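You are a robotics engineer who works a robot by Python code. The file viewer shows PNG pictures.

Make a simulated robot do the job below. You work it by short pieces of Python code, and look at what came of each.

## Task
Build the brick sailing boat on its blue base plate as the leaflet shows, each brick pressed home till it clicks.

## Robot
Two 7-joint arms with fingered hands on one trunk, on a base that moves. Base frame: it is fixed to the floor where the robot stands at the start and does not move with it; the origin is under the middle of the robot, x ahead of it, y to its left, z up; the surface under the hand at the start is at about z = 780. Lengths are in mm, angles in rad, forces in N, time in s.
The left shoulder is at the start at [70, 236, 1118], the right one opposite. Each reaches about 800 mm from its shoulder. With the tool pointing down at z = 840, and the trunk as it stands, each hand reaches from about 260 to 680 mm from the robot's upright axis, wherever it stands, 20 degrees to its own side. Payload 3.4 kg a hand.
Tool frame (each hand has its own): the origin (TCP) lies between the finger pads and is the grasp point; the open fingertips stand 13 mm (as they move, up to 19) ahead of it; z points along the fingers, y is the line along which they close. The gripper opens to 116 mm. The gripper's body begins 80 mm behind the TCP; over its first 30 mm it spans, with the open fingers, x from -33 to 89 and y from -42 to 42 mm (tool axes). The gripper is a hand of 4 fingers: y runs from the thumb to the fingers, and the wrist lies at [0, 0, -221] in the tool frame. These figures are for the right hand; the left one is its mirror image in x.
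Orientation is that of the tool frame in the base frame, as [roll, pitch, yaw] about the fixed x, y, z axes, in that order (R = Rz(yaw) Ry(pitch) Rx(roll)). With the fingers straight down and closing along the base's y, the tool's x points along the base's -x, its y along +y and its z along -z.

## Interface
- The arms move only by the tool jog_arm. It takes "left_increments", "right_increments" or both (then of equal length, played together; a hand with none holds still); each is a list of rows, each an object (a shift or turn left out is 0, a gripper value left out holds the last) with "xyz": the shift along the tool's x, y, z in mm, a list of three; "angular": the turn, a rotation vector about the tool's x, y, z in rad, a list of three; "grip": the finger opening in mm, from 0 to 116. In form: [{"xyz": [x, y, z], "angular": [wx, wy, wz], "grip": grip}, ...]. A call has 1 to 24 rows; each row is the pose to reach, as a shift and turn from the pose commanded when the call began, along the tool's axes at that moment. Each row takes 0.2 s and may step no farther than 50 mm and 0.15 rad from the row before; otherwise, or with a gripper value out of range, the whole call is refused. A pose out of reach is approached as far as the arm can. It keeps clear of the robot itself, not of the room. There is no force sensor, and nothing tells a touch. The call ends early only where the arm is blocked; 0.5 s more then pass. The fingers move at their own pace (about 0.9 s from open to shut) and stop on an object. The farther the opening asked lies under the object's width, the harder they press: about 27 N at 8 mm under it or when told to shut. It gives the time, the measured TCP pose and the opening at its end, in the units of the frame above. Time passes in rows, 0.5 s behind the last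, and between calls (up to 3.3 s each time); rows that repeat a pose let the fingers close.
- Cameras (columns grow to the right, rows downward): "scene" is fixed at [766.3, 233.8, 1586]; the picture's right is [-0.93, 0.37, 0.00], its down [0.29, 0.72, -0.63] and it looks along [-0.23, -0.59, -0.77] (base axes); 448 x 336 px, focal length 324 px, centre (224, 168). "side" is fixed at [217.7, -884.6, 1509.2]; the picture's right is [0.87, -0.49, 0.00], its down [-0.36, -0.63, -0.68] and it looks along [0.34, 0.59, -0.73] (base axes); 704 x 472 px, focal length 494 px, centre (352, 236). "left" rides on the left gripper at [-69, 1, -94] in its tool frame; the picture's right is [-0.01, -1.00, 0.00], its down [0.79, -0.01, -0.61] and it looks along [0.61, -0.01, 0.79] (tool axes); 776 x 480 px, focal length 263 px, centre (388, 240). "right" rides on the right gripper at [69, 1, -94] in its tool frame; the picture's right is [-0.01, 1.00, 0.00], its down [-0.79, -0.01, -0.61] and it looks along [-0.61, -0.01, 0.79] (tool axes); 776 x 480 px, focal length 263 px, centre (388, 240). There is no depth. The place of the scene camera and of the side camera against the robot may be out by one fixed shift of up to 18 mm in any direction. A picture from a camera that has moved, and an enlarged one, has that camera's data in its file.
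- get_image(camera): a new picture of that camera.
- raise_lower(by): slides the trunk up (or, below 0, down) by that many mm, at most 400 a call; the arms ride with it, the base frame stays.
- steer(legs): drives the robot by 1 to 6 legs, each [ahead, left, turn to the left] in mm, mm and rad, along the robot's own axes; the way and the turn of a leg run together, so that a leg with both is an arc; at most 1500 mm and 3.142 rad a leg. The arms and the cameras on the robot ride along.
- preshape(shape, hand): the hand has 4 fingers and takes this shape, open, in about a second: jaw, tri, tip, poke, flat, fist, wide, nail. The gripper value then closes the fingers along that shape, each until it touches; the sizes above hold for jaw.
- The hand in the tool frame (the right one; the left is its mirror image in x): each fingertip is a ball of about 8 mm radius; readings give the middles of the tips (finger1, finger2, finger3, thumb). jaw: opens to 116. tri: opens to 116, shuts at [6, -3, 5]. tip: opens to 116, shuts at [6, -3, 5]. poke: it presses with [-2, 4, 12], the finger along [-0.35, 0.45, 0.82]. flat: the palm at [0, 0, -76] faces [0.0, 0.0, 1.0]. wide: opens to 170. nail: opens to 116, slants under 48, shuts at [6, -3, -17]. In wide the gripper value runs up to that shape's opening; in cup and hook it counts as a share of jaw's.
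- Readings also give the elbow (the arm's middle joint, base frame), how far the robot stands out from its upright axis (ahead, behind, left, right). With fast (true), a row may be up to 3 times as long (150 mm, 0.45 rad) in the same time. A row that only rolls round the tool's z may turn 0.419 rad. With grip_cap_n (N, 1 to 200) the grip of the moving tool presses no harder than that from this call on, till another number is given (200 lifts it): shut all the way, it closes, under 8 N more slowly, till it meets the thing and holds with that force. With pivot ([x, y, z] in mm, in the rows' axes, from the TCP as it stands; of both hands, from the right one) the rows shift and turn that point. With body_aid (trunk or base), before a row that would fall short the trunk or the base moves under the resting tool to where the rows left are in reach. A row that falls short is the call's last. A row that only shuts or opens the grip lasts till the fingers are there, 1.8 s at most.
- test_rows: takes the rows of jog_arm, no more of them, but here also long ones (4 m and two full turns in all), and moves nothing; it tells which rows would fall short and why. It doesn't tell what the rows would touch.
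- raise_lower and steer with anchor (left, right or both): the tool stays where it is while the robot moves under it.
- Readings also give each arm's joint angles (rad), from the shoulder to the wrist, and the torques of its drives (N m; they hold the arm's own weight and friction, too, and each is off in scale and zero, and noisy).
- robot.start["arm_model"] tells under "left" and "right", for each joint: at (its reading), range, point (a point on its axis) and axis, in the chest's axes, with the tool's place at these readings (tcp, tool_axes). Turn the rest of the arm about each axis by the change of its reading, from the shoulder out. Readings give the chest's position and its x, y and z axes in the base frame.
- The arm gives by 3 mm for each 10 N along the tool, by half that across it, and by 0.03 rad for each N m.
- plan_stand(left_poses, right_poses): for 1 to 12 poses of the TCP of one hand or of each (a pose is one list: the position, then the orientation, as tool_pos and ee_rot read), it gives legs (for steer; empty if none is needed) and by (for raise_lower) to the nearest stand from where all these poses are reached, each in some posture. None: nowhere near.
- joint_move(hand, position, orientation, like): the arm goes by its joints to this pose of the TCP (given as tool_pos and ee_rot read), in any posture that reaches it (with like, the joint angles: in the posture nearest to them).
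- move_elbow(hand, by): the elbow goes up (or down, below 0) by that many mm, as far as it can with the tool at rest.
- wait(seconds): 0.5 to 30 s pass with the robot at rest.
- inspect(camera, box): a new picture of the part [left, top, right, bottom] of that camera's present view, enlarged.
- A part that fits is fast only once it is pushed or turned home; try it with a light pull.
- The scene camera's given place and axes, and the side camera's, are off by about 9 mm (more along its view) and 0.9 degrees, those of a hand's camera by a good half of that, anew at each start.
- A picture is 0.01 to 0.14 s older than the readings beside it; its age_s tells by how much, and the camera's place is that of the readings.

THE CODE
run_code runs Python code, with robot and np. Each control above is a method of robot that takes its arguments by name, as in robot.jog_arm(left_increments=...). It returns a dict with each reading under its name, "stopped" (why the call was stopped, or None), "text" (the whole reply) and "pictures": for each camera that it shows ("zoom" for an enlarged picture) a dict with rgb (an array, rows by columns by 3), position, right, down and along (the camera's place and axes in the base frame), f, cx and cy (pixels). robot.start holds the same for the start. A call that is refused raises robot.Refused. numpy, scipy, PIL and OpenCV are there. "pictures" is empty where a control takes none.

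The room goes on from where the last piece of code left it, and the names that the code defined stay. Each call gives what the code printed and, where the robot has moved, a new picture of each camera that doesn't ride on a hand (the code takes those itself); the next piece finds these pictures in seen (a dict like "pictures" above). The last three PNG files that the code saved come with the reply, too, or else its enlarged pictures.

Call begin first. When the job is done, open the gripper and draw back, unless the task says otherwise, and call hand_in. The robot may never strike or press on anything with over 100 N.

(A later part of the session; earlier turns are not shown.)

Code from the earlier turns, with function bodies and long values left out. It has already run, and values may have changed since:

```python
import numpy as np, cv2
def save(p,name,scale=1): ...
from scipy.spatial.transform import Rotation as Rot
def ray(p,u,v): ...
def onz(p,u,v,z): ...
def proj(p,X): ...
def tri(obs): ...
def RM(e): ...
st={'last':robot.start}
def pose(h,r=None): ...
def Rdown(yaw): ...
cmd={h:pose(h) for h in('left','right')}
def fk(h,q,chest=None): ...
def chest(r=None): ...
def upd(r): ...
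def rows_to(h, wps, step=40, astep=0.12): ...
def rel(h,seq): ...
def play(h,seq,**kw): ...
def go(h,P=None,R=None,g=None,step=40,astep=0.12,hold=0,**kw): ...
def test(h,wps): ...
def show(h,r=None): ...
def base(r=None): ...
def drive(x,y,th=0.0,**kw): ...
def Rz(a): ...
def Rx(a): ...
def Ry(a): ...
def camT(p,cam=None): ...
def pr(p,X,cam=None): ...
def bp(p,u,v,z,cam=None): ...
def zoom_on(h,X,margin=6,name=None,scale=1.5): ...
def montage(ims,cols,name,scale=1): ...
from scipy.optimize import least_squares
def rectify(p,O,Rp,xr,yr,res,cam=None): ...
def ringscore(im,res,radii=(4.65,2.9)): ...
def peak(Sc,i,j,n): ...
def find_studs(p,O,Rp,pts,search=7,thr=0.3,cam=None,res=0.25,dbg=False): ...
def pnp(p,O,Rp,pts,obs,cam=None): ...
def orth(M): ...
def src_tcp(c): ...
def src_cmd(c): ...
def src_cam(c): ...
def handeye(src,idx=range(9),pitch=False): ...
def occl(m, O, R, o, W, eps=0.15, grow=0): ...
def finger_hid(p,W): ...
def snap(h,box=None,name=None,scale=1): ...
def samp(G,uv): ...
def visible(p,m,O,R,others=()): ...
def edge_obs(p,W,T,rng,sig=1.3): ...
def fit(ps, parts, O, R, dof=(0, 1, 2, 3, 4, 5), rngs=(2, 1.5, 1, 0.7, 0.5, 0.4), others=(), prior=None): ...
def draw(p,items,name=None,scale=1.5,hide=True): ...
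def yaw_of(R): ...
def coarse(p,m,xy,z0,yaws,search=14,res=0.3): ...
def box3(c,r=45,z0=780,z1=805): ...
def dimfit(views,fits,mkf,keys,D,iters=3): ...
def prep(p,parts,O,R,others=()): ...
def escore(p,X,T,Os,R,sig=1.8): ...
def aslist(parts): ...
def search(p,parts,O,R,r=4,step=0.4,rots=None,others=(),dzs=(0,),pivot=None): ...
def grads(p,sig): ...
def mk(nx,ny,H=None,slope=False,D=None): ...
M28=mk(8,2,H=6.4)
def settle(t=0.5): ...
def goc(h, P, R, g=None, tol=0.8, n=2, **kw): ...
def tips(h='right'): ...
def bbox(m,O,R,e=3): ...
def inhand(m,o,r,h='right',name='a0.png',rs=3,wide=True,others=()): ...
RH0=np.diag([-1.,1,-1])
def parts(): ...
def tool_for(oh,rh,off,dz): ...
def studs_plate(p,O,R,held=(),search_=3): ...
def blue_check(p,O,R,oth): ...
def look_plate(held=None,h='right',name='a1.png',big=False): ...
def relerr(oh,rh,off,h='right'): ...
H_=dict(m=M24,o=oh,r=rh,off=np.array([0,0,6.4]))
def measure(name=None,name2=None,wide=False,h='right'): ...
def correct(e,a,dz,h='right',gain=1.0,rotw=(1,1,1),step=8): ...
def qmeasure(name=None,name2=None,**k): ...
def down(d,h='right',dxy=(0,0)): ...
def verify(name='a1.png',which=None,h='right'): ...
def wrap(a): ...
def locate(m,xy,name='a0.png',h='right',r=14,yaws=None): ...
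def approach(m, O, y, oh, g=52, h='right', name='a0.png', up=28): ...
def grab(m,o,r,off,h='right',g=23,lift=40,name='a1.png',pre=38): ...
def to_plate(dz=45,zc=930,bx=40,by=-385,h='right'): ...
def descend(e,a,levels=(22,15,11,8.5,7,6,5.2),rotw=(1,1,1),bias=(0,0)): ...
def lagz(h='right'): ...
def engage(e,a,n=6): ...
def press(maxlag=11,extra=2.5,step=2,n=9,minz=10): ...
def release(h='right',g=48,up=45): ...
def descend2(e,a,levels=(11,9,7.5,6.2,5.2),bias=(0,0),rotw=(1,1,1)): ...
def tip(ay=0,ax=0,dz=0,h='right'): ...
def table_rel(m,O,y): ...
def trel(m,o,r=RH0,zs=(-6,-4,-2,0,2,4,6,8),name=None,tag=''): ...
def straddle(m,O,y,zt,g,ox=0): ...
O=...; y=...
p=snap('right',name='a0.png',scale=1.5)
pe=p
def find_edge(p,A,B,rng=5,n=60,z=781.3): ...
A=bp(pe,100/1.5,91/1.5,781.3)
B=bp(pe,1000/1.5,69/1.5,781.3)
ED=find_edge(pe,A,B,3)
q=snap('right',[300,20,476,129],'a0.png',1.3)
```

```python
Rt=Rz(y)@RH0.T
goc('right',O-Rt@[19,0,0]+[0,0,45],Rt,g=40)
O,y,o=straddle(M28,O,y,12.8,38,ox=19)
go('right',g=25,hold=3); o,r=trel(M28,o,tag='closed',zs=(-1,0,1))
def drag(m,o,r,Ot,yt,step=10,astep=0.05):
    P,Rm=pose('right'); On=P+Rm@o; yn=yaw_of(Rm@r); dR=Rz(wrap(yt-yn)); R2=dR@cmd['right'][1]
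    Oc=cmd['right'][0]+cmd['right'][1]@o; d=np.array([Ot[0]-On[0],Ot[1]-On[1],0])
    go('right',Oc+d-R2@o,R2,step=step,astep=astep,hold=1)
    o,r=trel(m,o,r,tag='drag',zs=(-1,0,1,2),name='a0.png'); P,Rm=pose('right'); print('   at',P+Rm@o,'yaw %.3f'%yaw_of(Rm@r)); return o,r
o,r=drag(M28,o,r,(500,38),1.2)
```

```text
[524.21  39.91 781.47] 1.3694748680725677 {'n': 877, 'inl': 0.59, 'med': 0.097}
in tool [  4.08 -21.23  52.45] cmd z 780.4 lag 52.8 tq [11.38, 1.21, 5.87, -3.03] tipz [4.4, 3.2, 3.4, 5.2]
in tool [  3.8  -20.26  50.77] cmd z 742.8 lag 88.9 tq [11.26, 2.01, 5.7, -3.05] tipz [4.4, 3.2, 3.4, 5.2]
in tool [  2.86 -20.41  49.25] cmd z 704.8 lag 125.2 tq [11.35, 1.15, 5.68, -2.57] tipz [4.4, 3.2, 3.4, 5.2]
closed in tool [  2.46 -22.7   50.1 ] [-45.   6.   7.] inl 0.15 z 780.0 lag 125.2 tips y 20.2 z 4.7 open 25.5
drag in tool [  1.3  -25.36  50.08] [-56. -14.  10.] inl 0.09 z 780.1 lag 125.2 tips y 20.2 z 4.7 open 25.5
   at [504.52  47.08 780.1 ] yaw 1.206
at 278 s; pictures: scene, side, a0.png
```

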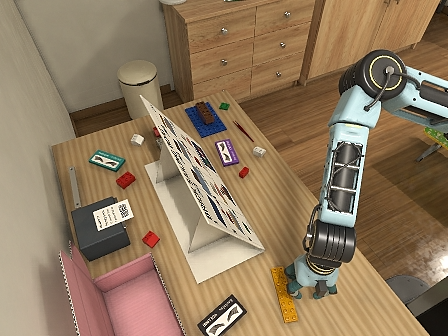

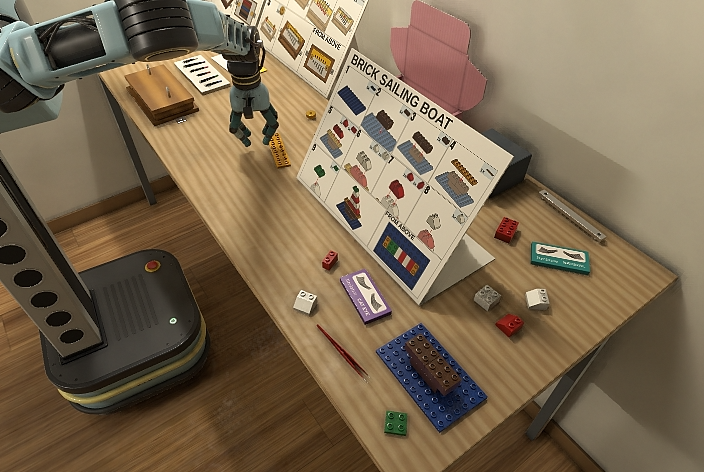

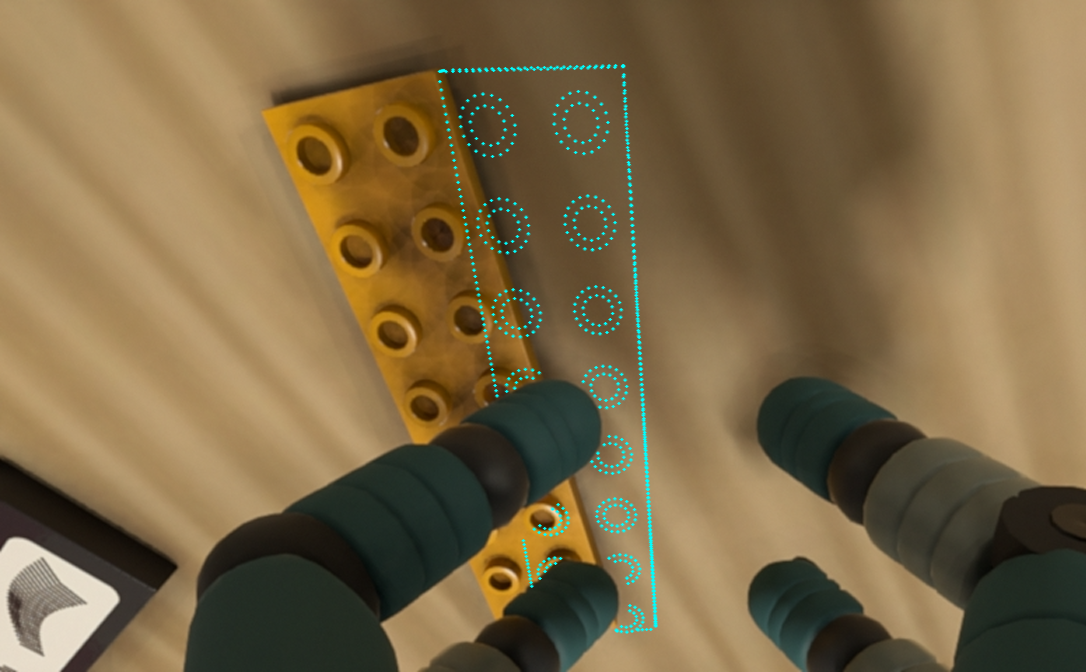

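```python
print(st['last']['text']); show('right')
```

```text
time: 277.5
left_tool_pos: [310.9, 519.6, 1097.8]
left_ee_rot: [3.141, -0.002, -3.14]
left_opening: 116.1
left_shape: jaw
left_fingertips: [[-18.9, 65.3, 4.5], [19.3, 65.9, 4.2], [18.9, -66.4, 4.3], [-19.7, -66.4, 5.6]]
left_joint angles: [2.409, 1.386, -1.691, 2.236, -0.979, 2.009, -0.595]
left_joint torques: [4.99, -5.3, 5.47, -2.1, -0.2, 0.0, -0.09]
left_elbow: [139.5, 728.4, 1177.2]
right_tool_pos: [480.8, 57.1, 830.0]
right_ee_rot: [-3.134, 0.014, -1.947]
right_opening: 25.5
right_shape: jaw
right_fingertips: [[18.7, 19.1, 5.3], [-19.2, 20.5, 5.4], [-18.7, -19.8, 4.6], [18.4, -21.5, 3.6]]
right_joint angles: [-1.131, 2.534, 0.799, 1.801, 1.845, -1.004, -1.789]
right_joint torques: [11.19, 1.26, 5.97, -2.84, 0.0, -0.03, -0.01]
right_elbow: [304.4, -148.7, 1203.9]
right joints allow a turn about the tool's z of: [4.712, -1.222]
trunk travel left (down, up): [-628.0, 312.0]
robot x, y, heading: [12.5, 227.8, -0.003]
stands out: [532.0, 263.0, 566.0, 451.0]
chest position: [15.4, 228.5, 1119.7]
chest axes: [[1.0, -0.0006, -0.0022], [0.0006, 1.0, -0.0006], [0.0022, 0.0006, 1.0]]
right P [480.8  57.1 830. ] e [-3.134, 0.014, -1.947] open 25.5 dP(meas-cmd) [-123.1   -35.8   125.17] dR mrad [  12.2   -10.36 -338.69] 
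   q [-1.131, 2.534, 0.799, 1.801, 1.845, -1.004, -1.789] elb [304.4, -148.7, 1203.9]
at 278 s; pictures: none, as the robot has not moved
```

```python
class Short(Exception): pass
def play(h,seq,**kw):
    for i in range(0,len(seq),24):
        s=seq[i:i+24]
        r=upd(robot.jog_arm(**{h+'_increments':rel(h,s)},**kw))
        t=r['text']; d=np.linalg.norm(pose(h)[0]-s[-1][0])
        if r.get('stopped') or 'short' in t or 'reach' in t or d>22:
            print('!!! ',r.get('stopped'),'| miss %.1f'%d,'|',[l for l in t.split('\n') if not l.startswith(('left_','right_','chest'))]); cmd[h]=pose(h); raise Short()
        cmd[h]=(s[-1][0].copy(),s[-1][1].copy())
    return r
cmd['right']=pose('right'); st['off_right']=np.zeros(3)
go('right',cmd['right'][0]+[0,0,20],g=40)
r=upd(robot.move_elbow(hand='right',by=-70)); cmd['right']=pose('right'); show('right')
O=np.array([524.2,39.9,781.5]); y=1.37
test('right',[(O+[4,19,45],Rdown(y-np.pi)),(O+[4,19,11],Rdown(y-np.pi)),([430,38,793],Rdown(0.108-np.pi)),([316,33,793],Rdown(0.108-np.pi))])
```

```text
right P [482.6  54.7 849. ] e [-3.136, 0.014, -1.947] open 40.0 dP(meas-cmd) [0. 0. 0.] dR mrad [0. 0. 0.] 
   q [-1.15, 2.475, 0.899, 1.812, 1.815, -1.105, -1.789] elb [301.1, -159.1, 1196.4]
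right hand would fall short: row 1, 2, 3 (row 1: joint 1, 2 at its end (1 is at the shoulder); short by 27.0 mm and 0.087 rad; another posture of the arm reaches the last pose; with body_aid the robot looks for a place from which the rows are in reach)
right fingertips at the last pose, as now bent (base frame): [[293.0, 62.0, 787.0], [331.0, 66.0, 787.0], [337.0, 10.0, 787.0], [299.0, 6.0, 787.0]]
at 279 s; pictures: scene, side
```

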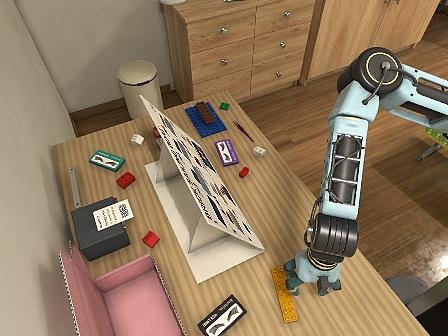

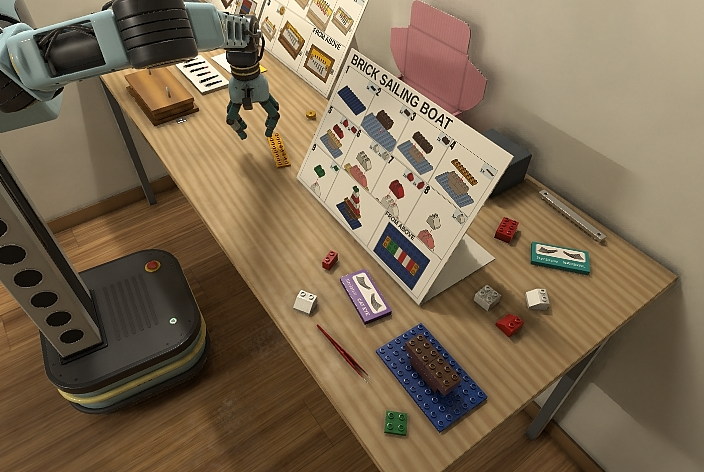

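```python
def trunk(by,**kw):
    r=upd(robot.raise_lower(by=float(by),**kw))
    for h in('left','right'): cmd[h]=pose(h)
    print('chest',r['chest position']); return r
go('right',[450,30,930],Rdown(-2.0))
trunk(-60); drive(35,270)
test('right',[(O+[4,19,45],Rdown(y-np.pi)),(O+[4,19,11],Rdown(y-np.pi)),([430,38,793],Rdown(0.108-np.pi)),([316,33,793],Rdown(0.108-np.pi))])
show('right')
```

```text
chest [14.6, 229.0, 1061.9]
base [ 34.9 268.1  -0. ]
right hand would fall short: row 4 (row 4: joint 4 at its end (1 is at the shoulder); short by 20.0 mm and 0.0 rad; the last pose is in reach with the trunk moved by 100.0 mm; with body_aid the robot looks for a place from which the rows are in reach)
right fingertips at the last pose, as now bent (base frame): [[295.0, 59.0, 788.0], [333.0, 63.0, 788.0], [339.0, 8.0, 788.0], [301.0, 4.0, 788.0]]
right P [470.2  76.  870.2] e [-3.138, 0.008, -1.996] open 40.0 dP(meas-cmd) [0. 0. 0.] dR mrad [0. 0. 0.] 
   q [-0.948, 2.304, 0.942, 1.979, 1.894, -1.29, -1.747] elb [278.0, -153.2, 1167.5]
at 283 s; pictures: scene, side
```

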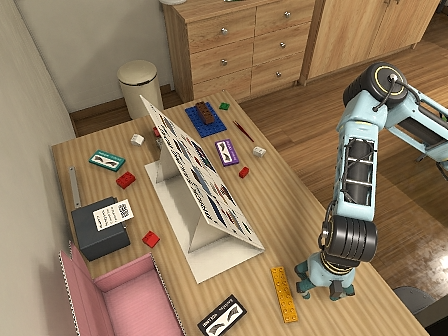

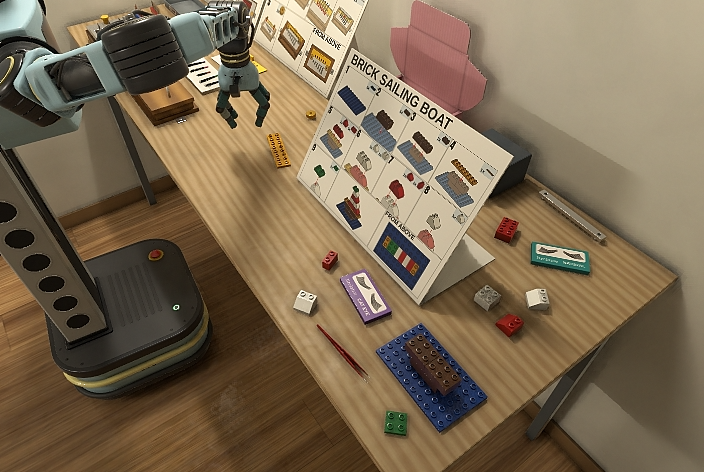

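```python
Rt=Rz(y)@RH0.T
goc('right',O-Rt@[19,0,0]+[0,0,45],Rt,g=40)
O,y,o=straddle(M28,O,y,12.8,38,ox=19)
assert abs(o[1])<2 and abs(o[2]-12.8)<1.5
go('right',g=25,hold=3); o,r=trel(M28,o,tag='closed',zs=(-1,0,1))
o,r=drag(M28,o,r,(500,38),1.2)
```

```text
[523.24  39.83 782.52] 1.3690884904013865 {'n': 807, 'inl': 0.66, 'med': 0.091}
in tool [19.38  0.46 20.23] cmd z 802.5 lag -0.9 tq [11.02, 1.7, 5.94, -2.44] tipz [5.3, 4.9, 5.3, 4.8]
in tool [19.51 -1.41 15.7 ] cmd z 797.1 lag -0.6 tq [11.05, 2.36, 6.04, -2.45] tipz [5.3, 4.9, 5.3, 4.8]
in tool [19.03 -0.48 12.46] cmd z 794.2 lag -1.2 tq [11.01, 1.68, 5.74, -2.59] tipz [5.3, 4.9, 5.2, 4.8]
closed in tool [18.94 -0.36 14.65] [-3.  2. -3.] inl 0.63 z 781.6 lag 2.0 tips y 18.5 z 3.2 open 27.1
drag in tool [18.44 -3.01 15.57] [-70.   4.   9.] inl 0.19 z 780.5 lag 1.8 tips y 19.1 z 4.0 open 25.9
   at [504.18  36.03 780.5 ] yaw 1.215
at 293 s; pictures: scene, side, a0.png
```

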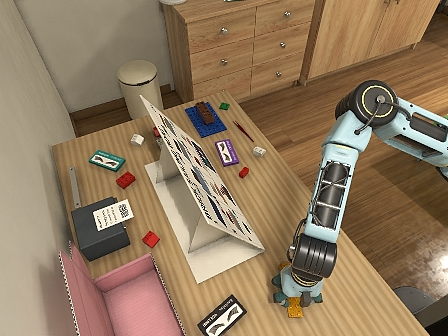

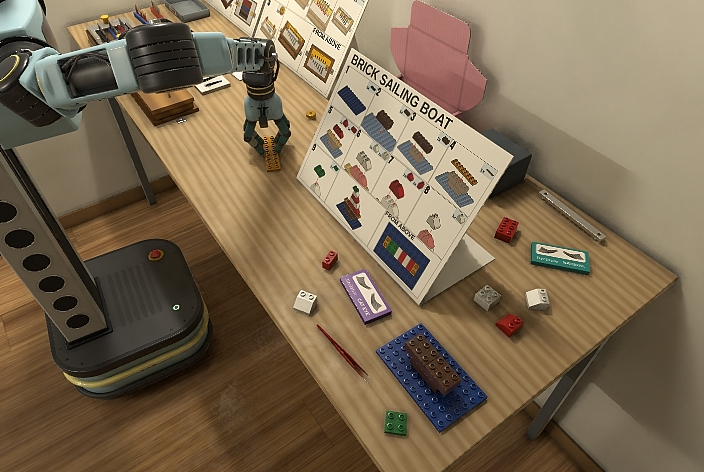

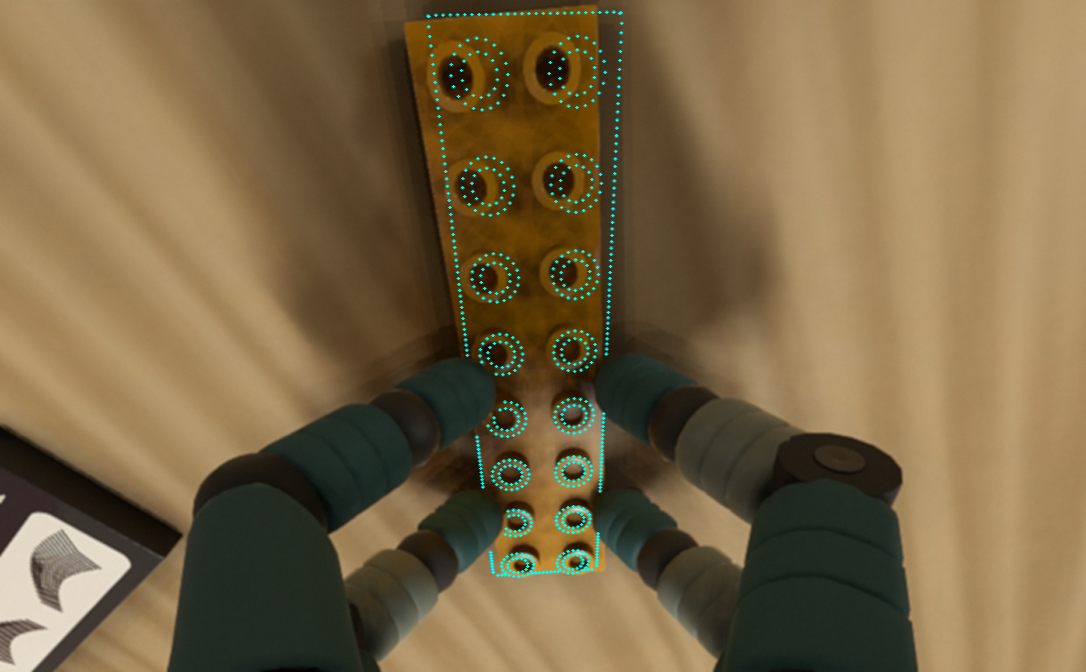

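```python
def flat(m,o,r,name='a0.png',tag='',rr=4):
    P,Rm=pose('right'); O=P+Rm@o; O[2]=781.5; R=Rz(yaw_of(Rm@r)); p=zoom_on('right',bbox(m,O,R,8),margin=5)
    O,R,s=search(p,m,O,R,r=rr,step=0.6,rots=[Rz(a) for a in np.arange(-.15,.151,.025)]); O,R,info=fit(p,m,O,R,dof=(0,1,2,5),rngs=(1,.8,.6,.4,.4))
    o,r=Rm.T@(O-P),Rm.T@R; t=np.array(st['last']['right_fingertips'])
    print(tag,'at',O,'yaw %.3f'%yaw_of(R),'in tool',o,np.round(1000*Rot.from_matrix(RH0.T@r).as_rotvec()),'inl',info['inl'],'lag %.1f'%lagz(),'tips y',np.abs(t[:,1]).mean().round(1))
    if name: draw(p,[(m,O,R)],name,1.4)
    st['p']=p
    assert info['inl']>0.4
    return o,r,O,yaw_of(R)
def drag(m,o,r,Ot,yt,step=10,astep=0.05):
    P,Rm=pose('right'); On=P+Rm@o; yn=yaw_of(Rm@r); dR=Rz(wrap(yt-yn)); R2=dR@cmd['right'][1]
    Oc=cmd['right'][0]+cmd['right'][1]@o; d=np.array([Ot[0]-On[0],Ot[1]-On[1],0])
    go('right',Oc+d-R2@o,R2,step=step,astep=astep,hold=1)
    return flat(m,o,r,tag='drag')
o,r,O,y=flat(M28,o,r)
for Ot,yt in(((470,36),0.85),((440,34),0.45),((410,32),0.11),((370,28),0.11)):
    o,r,O,y=drag(M28,o,r,Ot,yt)
show('right')
```

```text
at [504.55  35.71 780.74] yaw 1.266 in tool [18.6  -3.47 15.33] [ 5. -3. 60.] inl 0.57 lag 1.8 tips y 19.1
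drag at [469.9   37.03 782.49] yaw 0.933 in tool [18.91 -4.84 15.81] [  4.  -4. 139.] inl 0.56 lag 4.0 tips y 19.6
drag at [442.12  32.89 781.54] yaw 0.502 in tool [19.16 -4.66 16.51] [  9.  -1. 193.] inl 0.56 lag 3.8 tips y 20.1
drag at [409.99  31.76 781.24] yaw 0.110 in tool [19.06 -4.3  16.43] [  8.   2. 192.] inl 0.64 lag 3.5 tips y 20.2
drag at [373.39  30.86 781.9 ] yaw -0.000 in tool [15.33 -1.86 16.19] [ 8.  2. 88.] inl 0.63 lag 3.9 tips y 19.3
right P [388.8  31.5 798.1] e [-3.134, 0.002, 3.054] open 23.8 dP(meas-cmd) [2.66 2.02 3.94] dR mrad [-7.74 -1.31  5.55] 
   q [-0.766, 2.119, 0.532, 2.318, 1.656, -1.093, -0.415] elb [229.7, -189.1, 1157.2]
at 301 s; pictures: scene, side, a0.png
```

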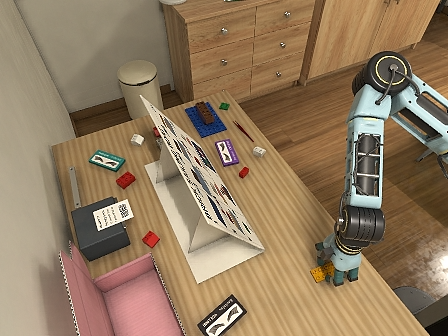

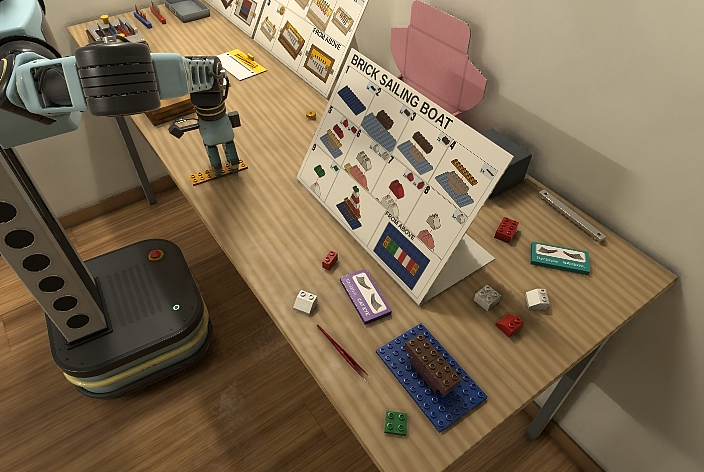

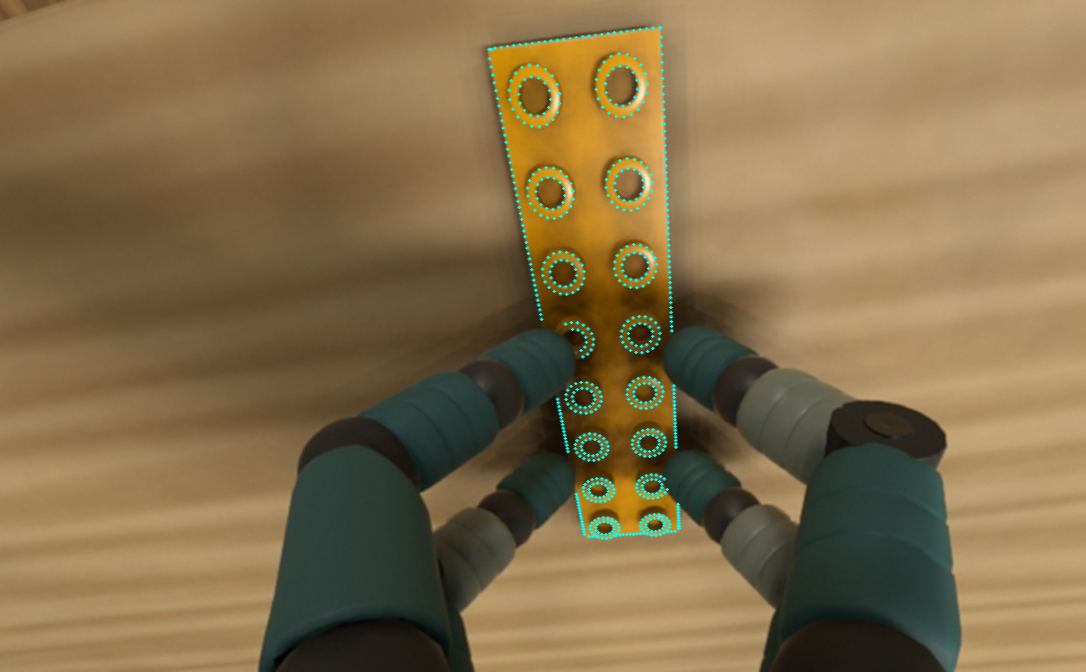

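```python
go('right',g=46,hold=1); go('right',cmd['right'][0]+[0,0,30],step=10,hold=1)
o,r,O,y=flat(M28,pose('right')[1].T@(O-pose('right')[0]),r,name=None)
Rt=Rz(0.06)@RH0.T
goc('right',O+Rz(y)@[64+16+19,0,0]+[0,0,42],Rt,g=8); settle(); tips()
o,r,O,y=flat(M28,pose('right')[1].T@(O-pose('right')[0]),pose('right')[1].T@Rz(y),name=None)
go('right',cmd['right'][0]+cmd['right'][1]@[0,0,o[2]-17],step=8,hold=1); o,r,O,y=flat(M28,pose('right')[1].T@(O-pose('right')[0]),r,name=None)
go('right',cmd['right'][0]+cmd['right'][1]@[0,0,o[2]-13.8],step=8,hold=1); o,r,O,y=flat(M28,pose('right')[1].T@(O-pose('right')[0]),r,name=None)
n_in=np.array([np.cos(0.108),np.sin(0.108),0])
def inside(O): return (O[0]-(288-0.108*O[1]))*n_in[0]
go('right',cmd['right'][0]-n_in*25,step=4,hold=1); o2=o.copy(); o2[0]=89
o,r,O,y=flat(M28,o2,r); print('inside',inside(O))
```

```text
at [372.63  30.38 782.37] yaw -0.003 in tool [13.27 -0.97 43.22] [ 4.  1. 88.] inl 0.7 lag 1.4 tips y 31.1
   tips [[19.5, 11.7, 4.5], [-18.5, 11.8, 4.9], [-19.0, -12.4, 3.7], [18.3, -12.5, 5.1]] open 8.4
 at [372.54  30.08 781.45] yaw -0.002 in tool [99.35  6.58 43.66] [ -1.  -2. -64.] inl 0.57 lag 0.6 tips y 12.1
 at [371.72  30.26 781.65] yaw -0.003 in tool [99.98  5.82 16.75] [ -1.  -2. -64.] inl 0.67 lag 0.6 tips y 12.1
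 at [372.74  29.94 780.84] yaw -0.002 in tool [99.83  6.09 15.26] [ -0.  -3. -65.] inl 0.66 lag 1.2 tips y 12.1
 at [360.3   28.42 781.85] yaw 0.003 in tool [89.19  6.32 13.77] [ -1.   1. -58.] inl 0.61 lag 1.1 tips y 12.1
inside 74.93025508842109
at 310 s; pictures: scene, side, a0.png
```

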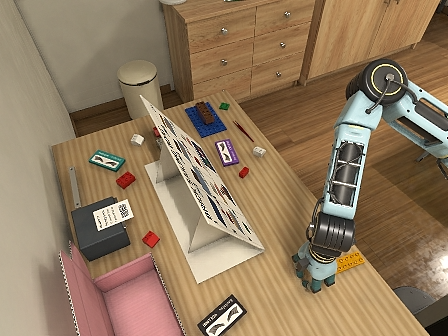

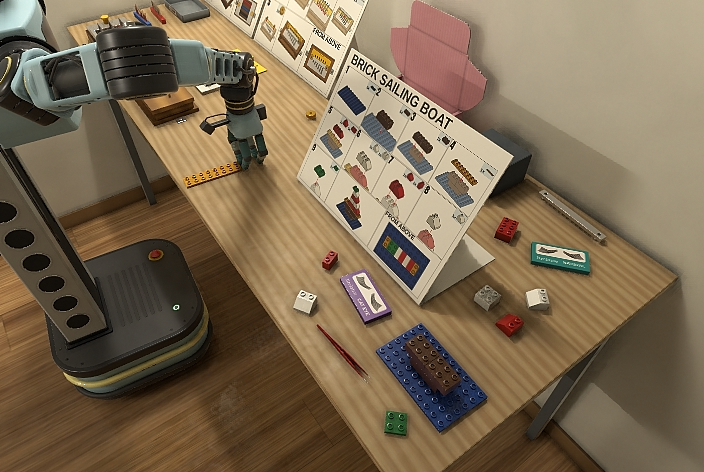

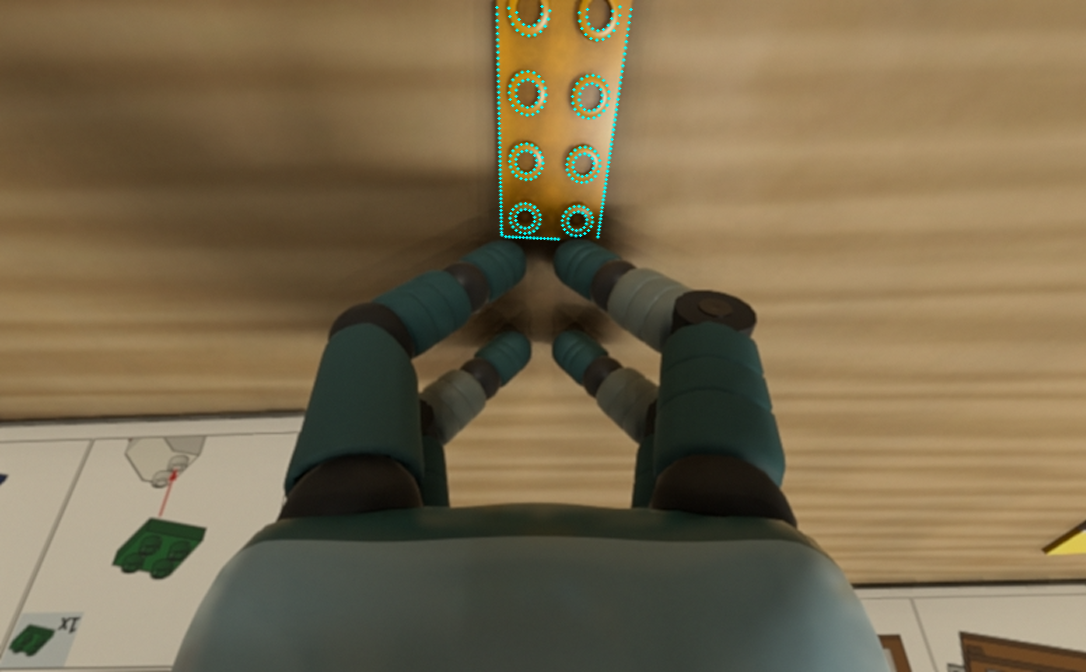

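```python
for tgt in(50,28,18,13):
    go('right',cmd['right'][0]-n_in*(inside(O)-tgt),step=3,hold=1)
    o,r,O,y=flat(M28,o,r,rr=2.4); print('inside',inside(O))
go('right',cmd['right'][0]+n_in*10,step=5); go('right',cmd['right'][0]+[0,0,70],step=15,g=46)
drive(-75,270)
Rt=Rz(y)@RH0.T
goc('right',O+Rz(y)@[-40,0,0]+[0,0,50],Rt); show('right')
o,r,O,y=flat(M28,pose('right')[1].T@(O-pose('right')[0]),RH0); p=st['p']
ED=find_edge(p,[288-0.108*(O[1]-45),O[1]-45],[288-0.108*(O[1]+45),O[1]+45],3); print('inside',inside(O))
```

```text
at [334.89  26.17 782.18] yaw 0.009 in tool [89.09  6.67 13.84] [ -1.   1. -52.] inl 0.62 lag 1.5 tips y 12.1
inside 49.421736070923316
 at [312.18  22.59 781.04] yaw 0.023 in tool [89.19  6.29 13.86] [ -1.  -1. -38.] inl 0.59 lag 0.2 tips y 12.1
inside 26.467084652380795
 at [304.97  21.64 781.31] yaw 0.024 in tool [89.22  6.55 13.71] [ -1.   1. -37.] inl 0.54 lag 0.5 tips y 12.1
inside 19.18982877745612
 at [300.84  21.33 781.35] yaw 0.038 in tool [89.37  5.63 13.24] [ -1.  -1. -24.] inl 0.59 lag -0.1 tips y 12.1
inside 15.05145180241598
base [-71.2  271.9    0.01]
right P [261.2  20.2 831.1] e [-3.141, -0.005, -3.099] open 46.2 dP(meas-cmd) [ 0.18  0.95 -0.21] dR mrad [-0.79  4.97  4.1 ] 
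   q [-0.562, 1.96, 0.468, 2.412, 1.702, -1.244, -0.59] elb [83.7, -213.0, 1149.4]
 at [299.79  20.94 781.14] yaw 0.038 in tool [-38.84  -0.88  49.76] [ 1. -5. -4.] inl 0.72 lag -0.2 tips y 30.9
edge x = 287.18 + -0.0904 y n 50 med 0.2
inside 13.973096291495363
at 322 s; pictures: scene, side, a0.png
```

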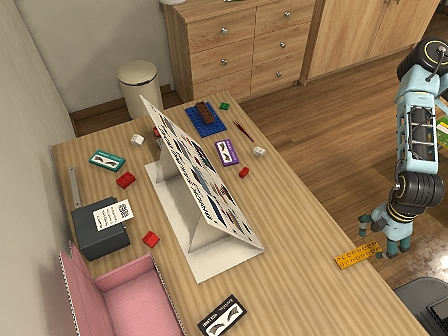

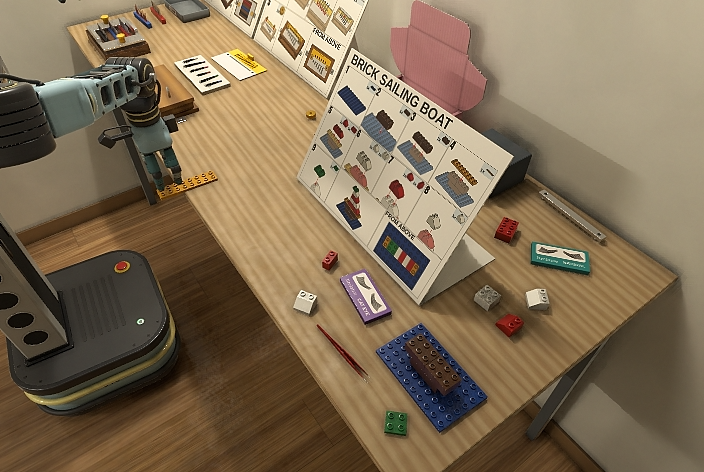

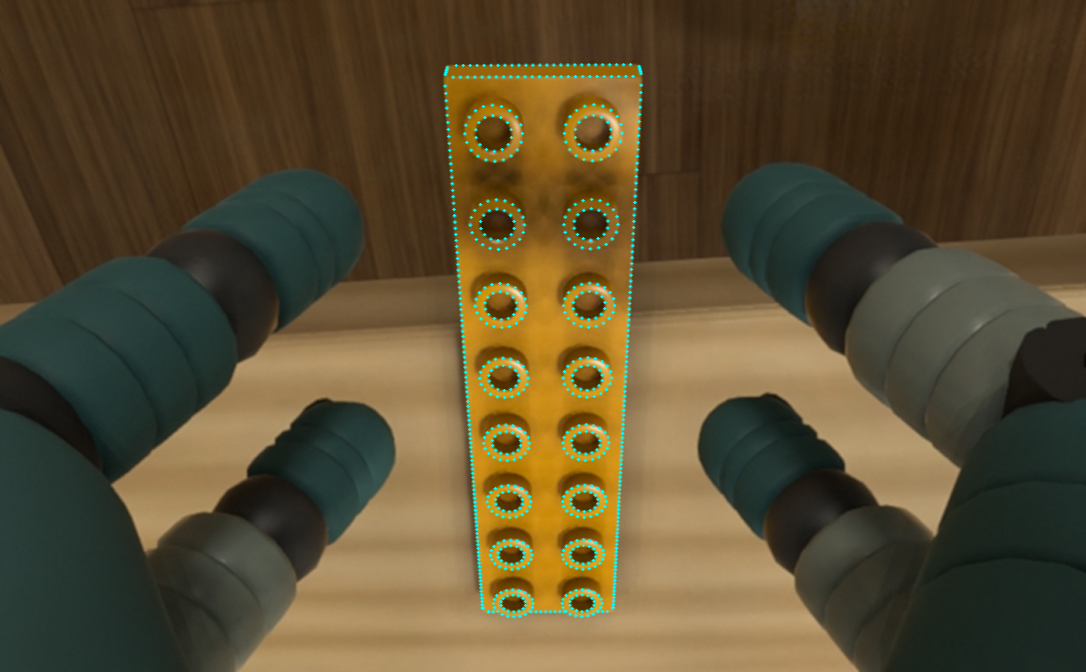

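```python
go('right',g=42)
for zt in(22,13,8.3):
    go('right',cmd['right'][0]+cmd['right'][1]@(o-[-41.5,0,zt]),step=8,hold=1)
    P,Rm=pose('right'); o,r,O,y=flat(M28,Rm.T@(O-P),r,rr=2.4)
    print(st['last']['right_joint torques'])
```

```text
at [300.02  21.14 782.18] yaw 0.038 in tool [-41.21   0.52  21.47] [ 2. -6. -4.] inl 0.73 lag 0.4 tips y 29.0
[6.44, 4.97, 4.99, -1.18, -0.12, 0.11, 0.07]
 at [299.7   21.75 781.06] yaw 0.038 in tool [-40.83   0.83  12.98] [ 1. -4. -4.] inl 0.73 lag -0.9 tips y 29.0
[5.84, 5.41, 5.28, -1.6, -0.07, 0.1, 0.01]
 at [298.6   20.73 782.28] yaw 0.039 in tool [-41.47  -0.17   8.55] [ 1. -4. -5.] inl 0.75 lag 0.6 tips y 29.0
[6.17, 4.73, 4.96, -1.02, -0.13, 0.07, 0.08]
at 325 s; pictures: scene, side, a0.png
```

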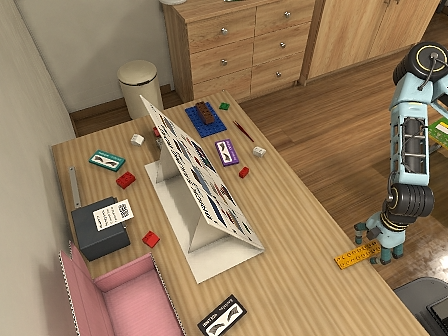

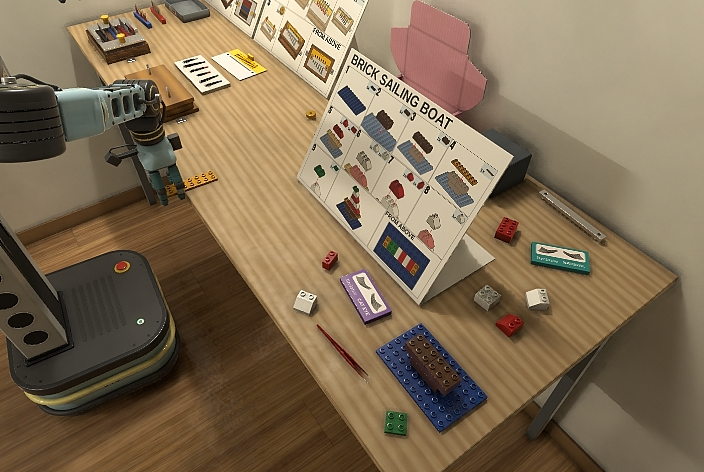

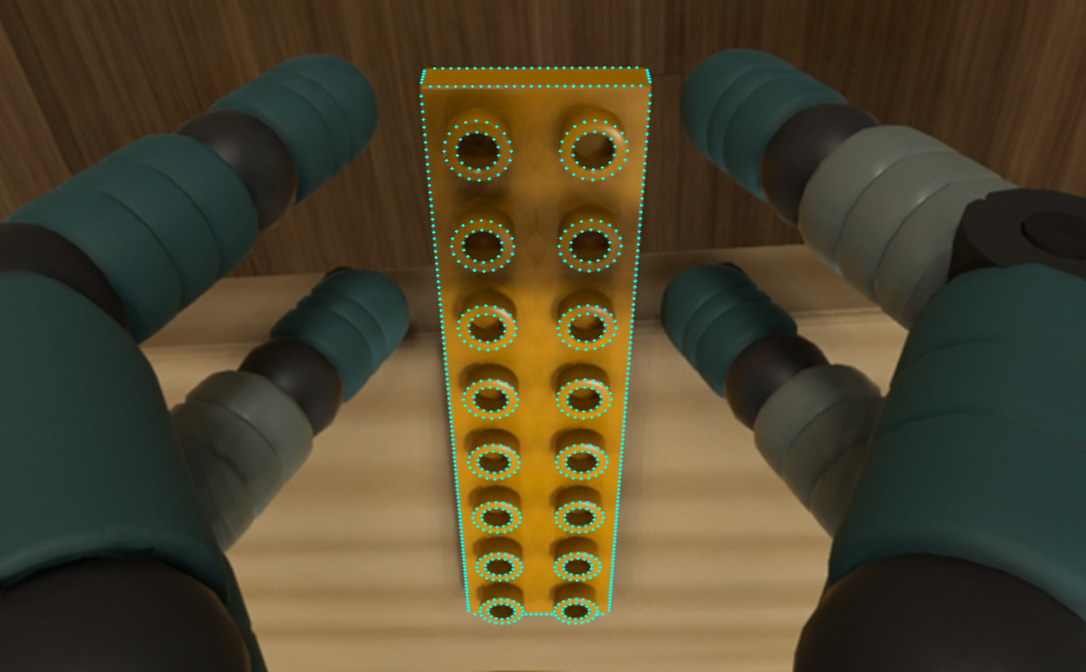

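```python
go('right',cmd['right'][0]-[0,0,1.1],hold=1)
go('right',g=24,hold=3); o,r=trel(M28,o,r,tag='closed',zs=(-2,-1,0,1))
go('right',cmd['right'][0]+[0,0,4],step=2,hold=1); o,r=trel(M28,o,r,tag='lift',zs=(-1,0,1,2),name='a0.png')
if o[2]<9:
    go('right',cmd['right'][0]+[0,0,8],step=4); go('right',cmd['right'][0]+[90,0,12],step=12,hold=1)
    o,r=trel(M28,o,r,tag='over table',zs=(-1,0,1,2),name='a0.png'); settle(3); o,r=trel(M28,o,r,tag='later',zs=(-1,0,1,2),name='a0.png')
```

```text
closed in tool [-40.53  -0.94   6.26] [-11.   4. -14.] inl 0.72 z 782.2 lag -0.7 tips y 20.6 z 4.5 open 29.3
lift in tool [-40.71  -0.95   6.39] [-11.   3. -14.] inl 0.72 z 785.2 lag -1.6 tips y 20.6 z 4.5 open 29.3
over table in tool [-40.85  -1.     6.57] [-13.   3. -14.] inl 0.68 z 809.0 lag 2.3 tips y 20.6 z 4.5 open 29.3
later in tool [-40.95  -1.15   6.66] [ -3.   1. -10.] inl 0.68 z 809.1 lag 2.4 tips y 20.4 z 4.3 open 28.8
at 334 s; pictures: scene, side, a0.png
```

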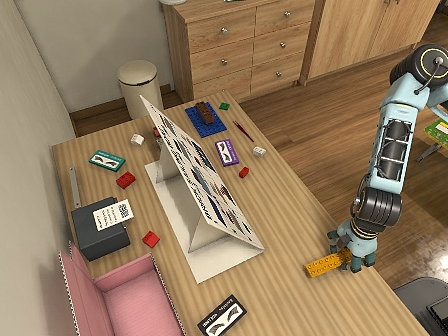

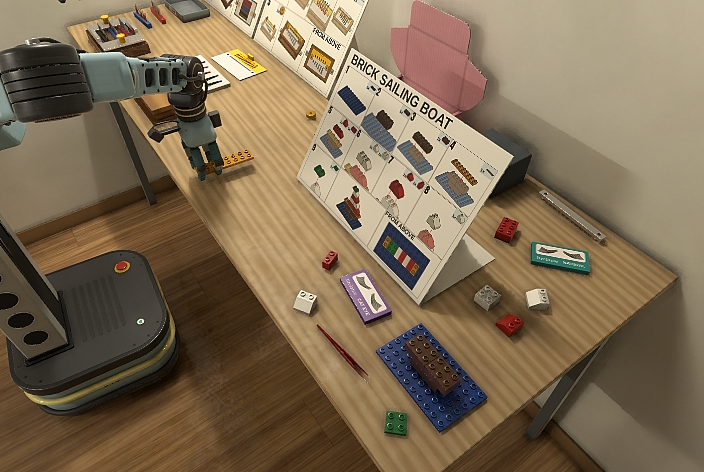

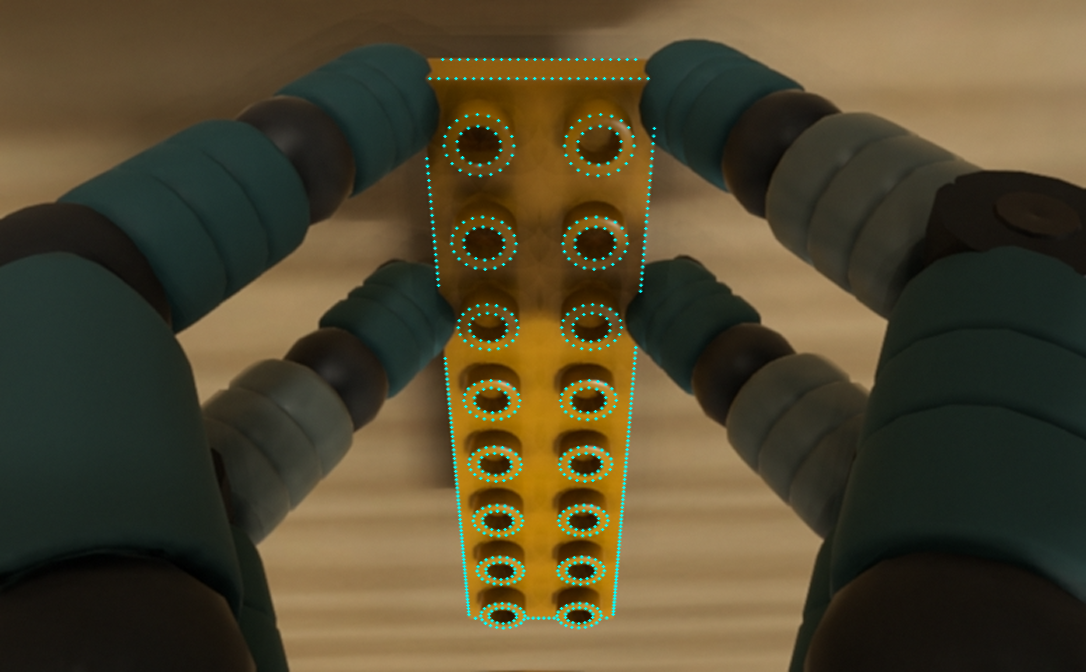

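```python
H_.update(m=M28,o=o,r=r,off=np.array([0,0,44.8]))
go('right',[360,30,900]); drive(0,150)
e,a=to_plate(zc=900)
```

```text
base [ -3.5 154.7   0. ]
base [  38.1  -378.4     0.01]
right P [ 503.2 -646.   876.3] e [3.141, -0.003, -1.481] open 28.5 dP(meas-cmd) [-0.09  2.07 -0.86] dR mrad [-3.27 -5.68 -3.5 ] 
   q [-0.867, 2.215, 0.812, 1.841, 1.92, -1.323, -2.515] elb [260.4, -821.3, 1161.7]
in hand [-41.12  -0.93   6.56] tilt/yaw mrad [ 9.94 -2.97 -0.5 ] {'n': 780, 'inl': 0.67, 'med': 0.092}
plate [ 499.84 -606.21  780.63] yaw 1.6522 tilt [-0.7  -1.39] studs 18 res 0.028 ring-edge diff [ 0.03  0.02 -0.21] {'n': 835, 'inl': 0.63, 'med': 0.084}
  REL pos [ 1.3  -0.77 44.19] rot mrad [11.35  1.4   7.86]
at 346 s; pictures: scene, side, a0.png, a1.png
```

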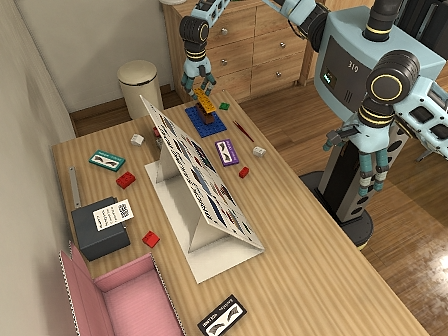

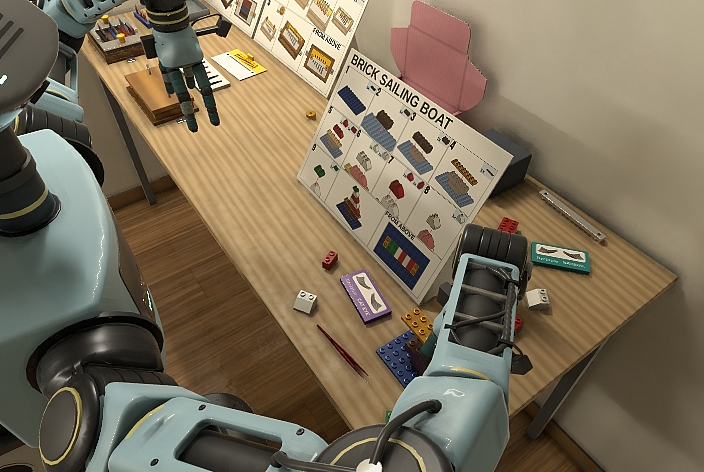

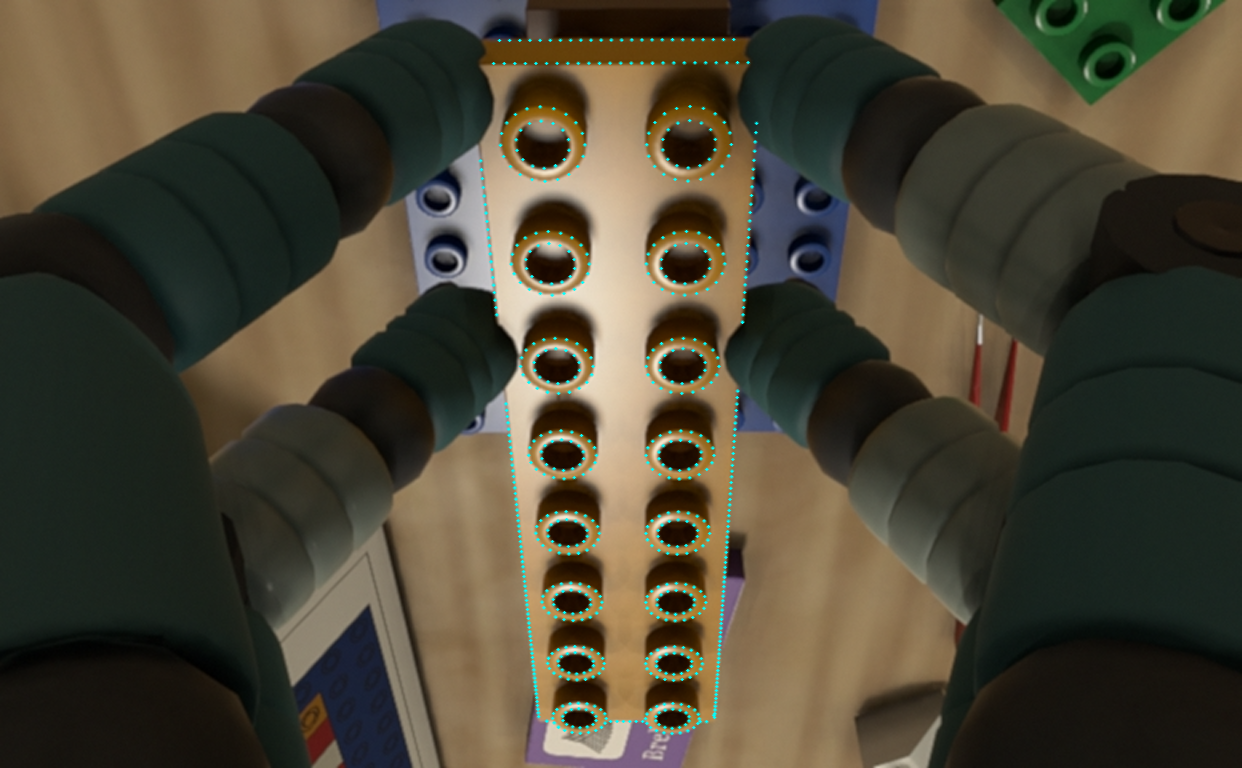

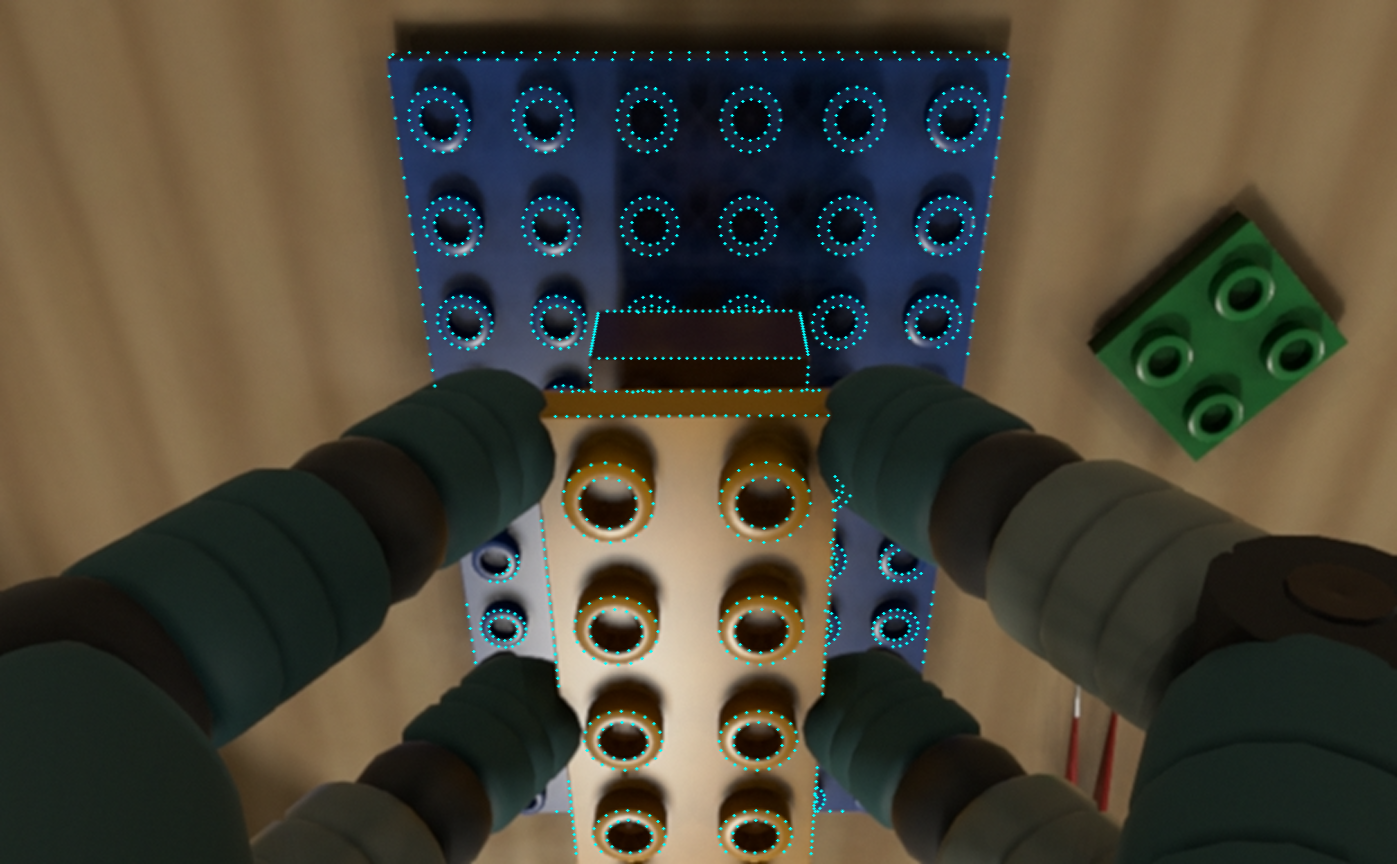

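```python
e,a=descend(e,a)
e,a=engage(e,a); e,a=qmeasure('a1.png','a0.png')
```

```text
rel [ 0.09 -0.15 22.84] rot [ 4. -2.  9.] | hand [-41.1   -0.89   6.53] [10. -3.  0.] | lag z 0.8 | plate [ 500.02 -607.31  781.64] | tq [9.98, 3.43, 6.35, -2.51]
rel [-0.2  -0.1  15.59] rot [ 2. -3. -0.] | hand [-41.14  -0.9    6.55] [ 9. -3. -0.] | lag z 0.7 | plate [ 500.56 -608.19  780.95] | tq [9.68, 3.47, 6.31, -2.57]
rel [-1.22 -0.69 10.31] rot [ 3. -2. -2.] | hand [-41.04  -0.93   6.46] [ 8. -2. -2.] | lag z -0.6 | plate [ 500.12 -607.43  780.33] | tq [9.7, 3.42, 6.3, -2.58]
rel [ 0.68 -0.24  8.74] rot [ 2. -1. -2.] | hand [-41.03  -0.92   6.45] [ 8. -2. -1.] | lag z 1.0 | plate [ 500.75 -607.64  781.75] | tq [9.54, 4.03, 6.39, -2.71]
rel [0.2  0.21 7.19] rot [ 1. -1. -2.] | hand [-40.98  -0.93   6.41] [ 8. -1. -1.] | lag z 0.8 | plate [ 500.14 -608.27  781.45] | tq [9.95, 3.47, 6.06, -2.4]
rel [-0.38 -0.01  5.96] rot [ 0. -1. -0.] | hand [-41.01  -0.88   6.42] [ 6. -2.  0.] | lag z 1.0 | plate [ 500.63 -607.37  781.67] | tq [10.18, 3.46, 6.13, -2.49]
rel [0.18 0.14 5.09] rot [-2. -1. -0.] | hand [-40.98  -0.87   6.36] [ 5. -2.  0.] | lag z 0.3 | plate [ 500.38 -606.97  781.1 ] | tq [9.42, 4.23, 6.32, -2.81]
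rel [ 0.8  -0.04  4.14] rot [-2. -4.  0.] | hand [-40.99  -0.85   6.17] [ 5. -4.  1.] | lag z 1.0 | plate [ 499.63 -608.39  781.94] | tq [9.59, 3.35, 5.69, -2.08]
rel [-0.06  0.03  3.9 ] rot [-2. -6.  1.] | hand [-41.07  -0.89   6.07] [ 5. -7. -1.] | lag z 1.7 | plate [ 499.22 -607.69  782.01] | tq [9.39, 3.24, 5.71, -2.48]
rel [-0.07 -0.    3.89] rot [-0. -7.  1.] | hand [-41.06  -0.9    6.02] [ 6. -7. -1.] | lag z 0.8 | plate [ 499.67 -607.84  781.17] | tq [9.4, 3.27, 5.68, -2.27]
rel [-0.1   0.02  3.9 ] rot [ -1. -11.   0.] | hand [-41.05  -0.94   5.75] [  7. -11.  -1.] | lag z 1.5 | plate [ 499.55 -607.82  781.14] | tq [8.17, 3.27, 4.94, -2.0]
rel [-0.11 -0.02  3.85] rot [ -1. -13.   0.] | hand [-41.05  -0.96   5.66] [  6. -12.  -1.] | lag z 1.4 | plate [ 499.56 -607.93  781.17] | tq [8.01, 3.19, 4.73, -1.88]
rel [-0.14  0.05  3.84] rot [ -2. -14.   0.] | hand [-41.01  -0.96   5.4 ] [  7. -14.  -1.] | lag z 2.8 | plate [ 498.79 -606.92  781.85] | tq [7.03, 3.76, 4.31, -1.95]
rel [-0.08  0.03  3.8 ] rot [ -1. -15.   0.] | hand [-41.05  -0.95   5.4 ] [  7. -14.  -1.] | lag z 2.8 | plate [ 498.79 -606.96  781.89] | tq [7.03, 3.76, 4.31, -1.95]
at 355 s; pictures: scene, side, a0.png, a1.png
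```

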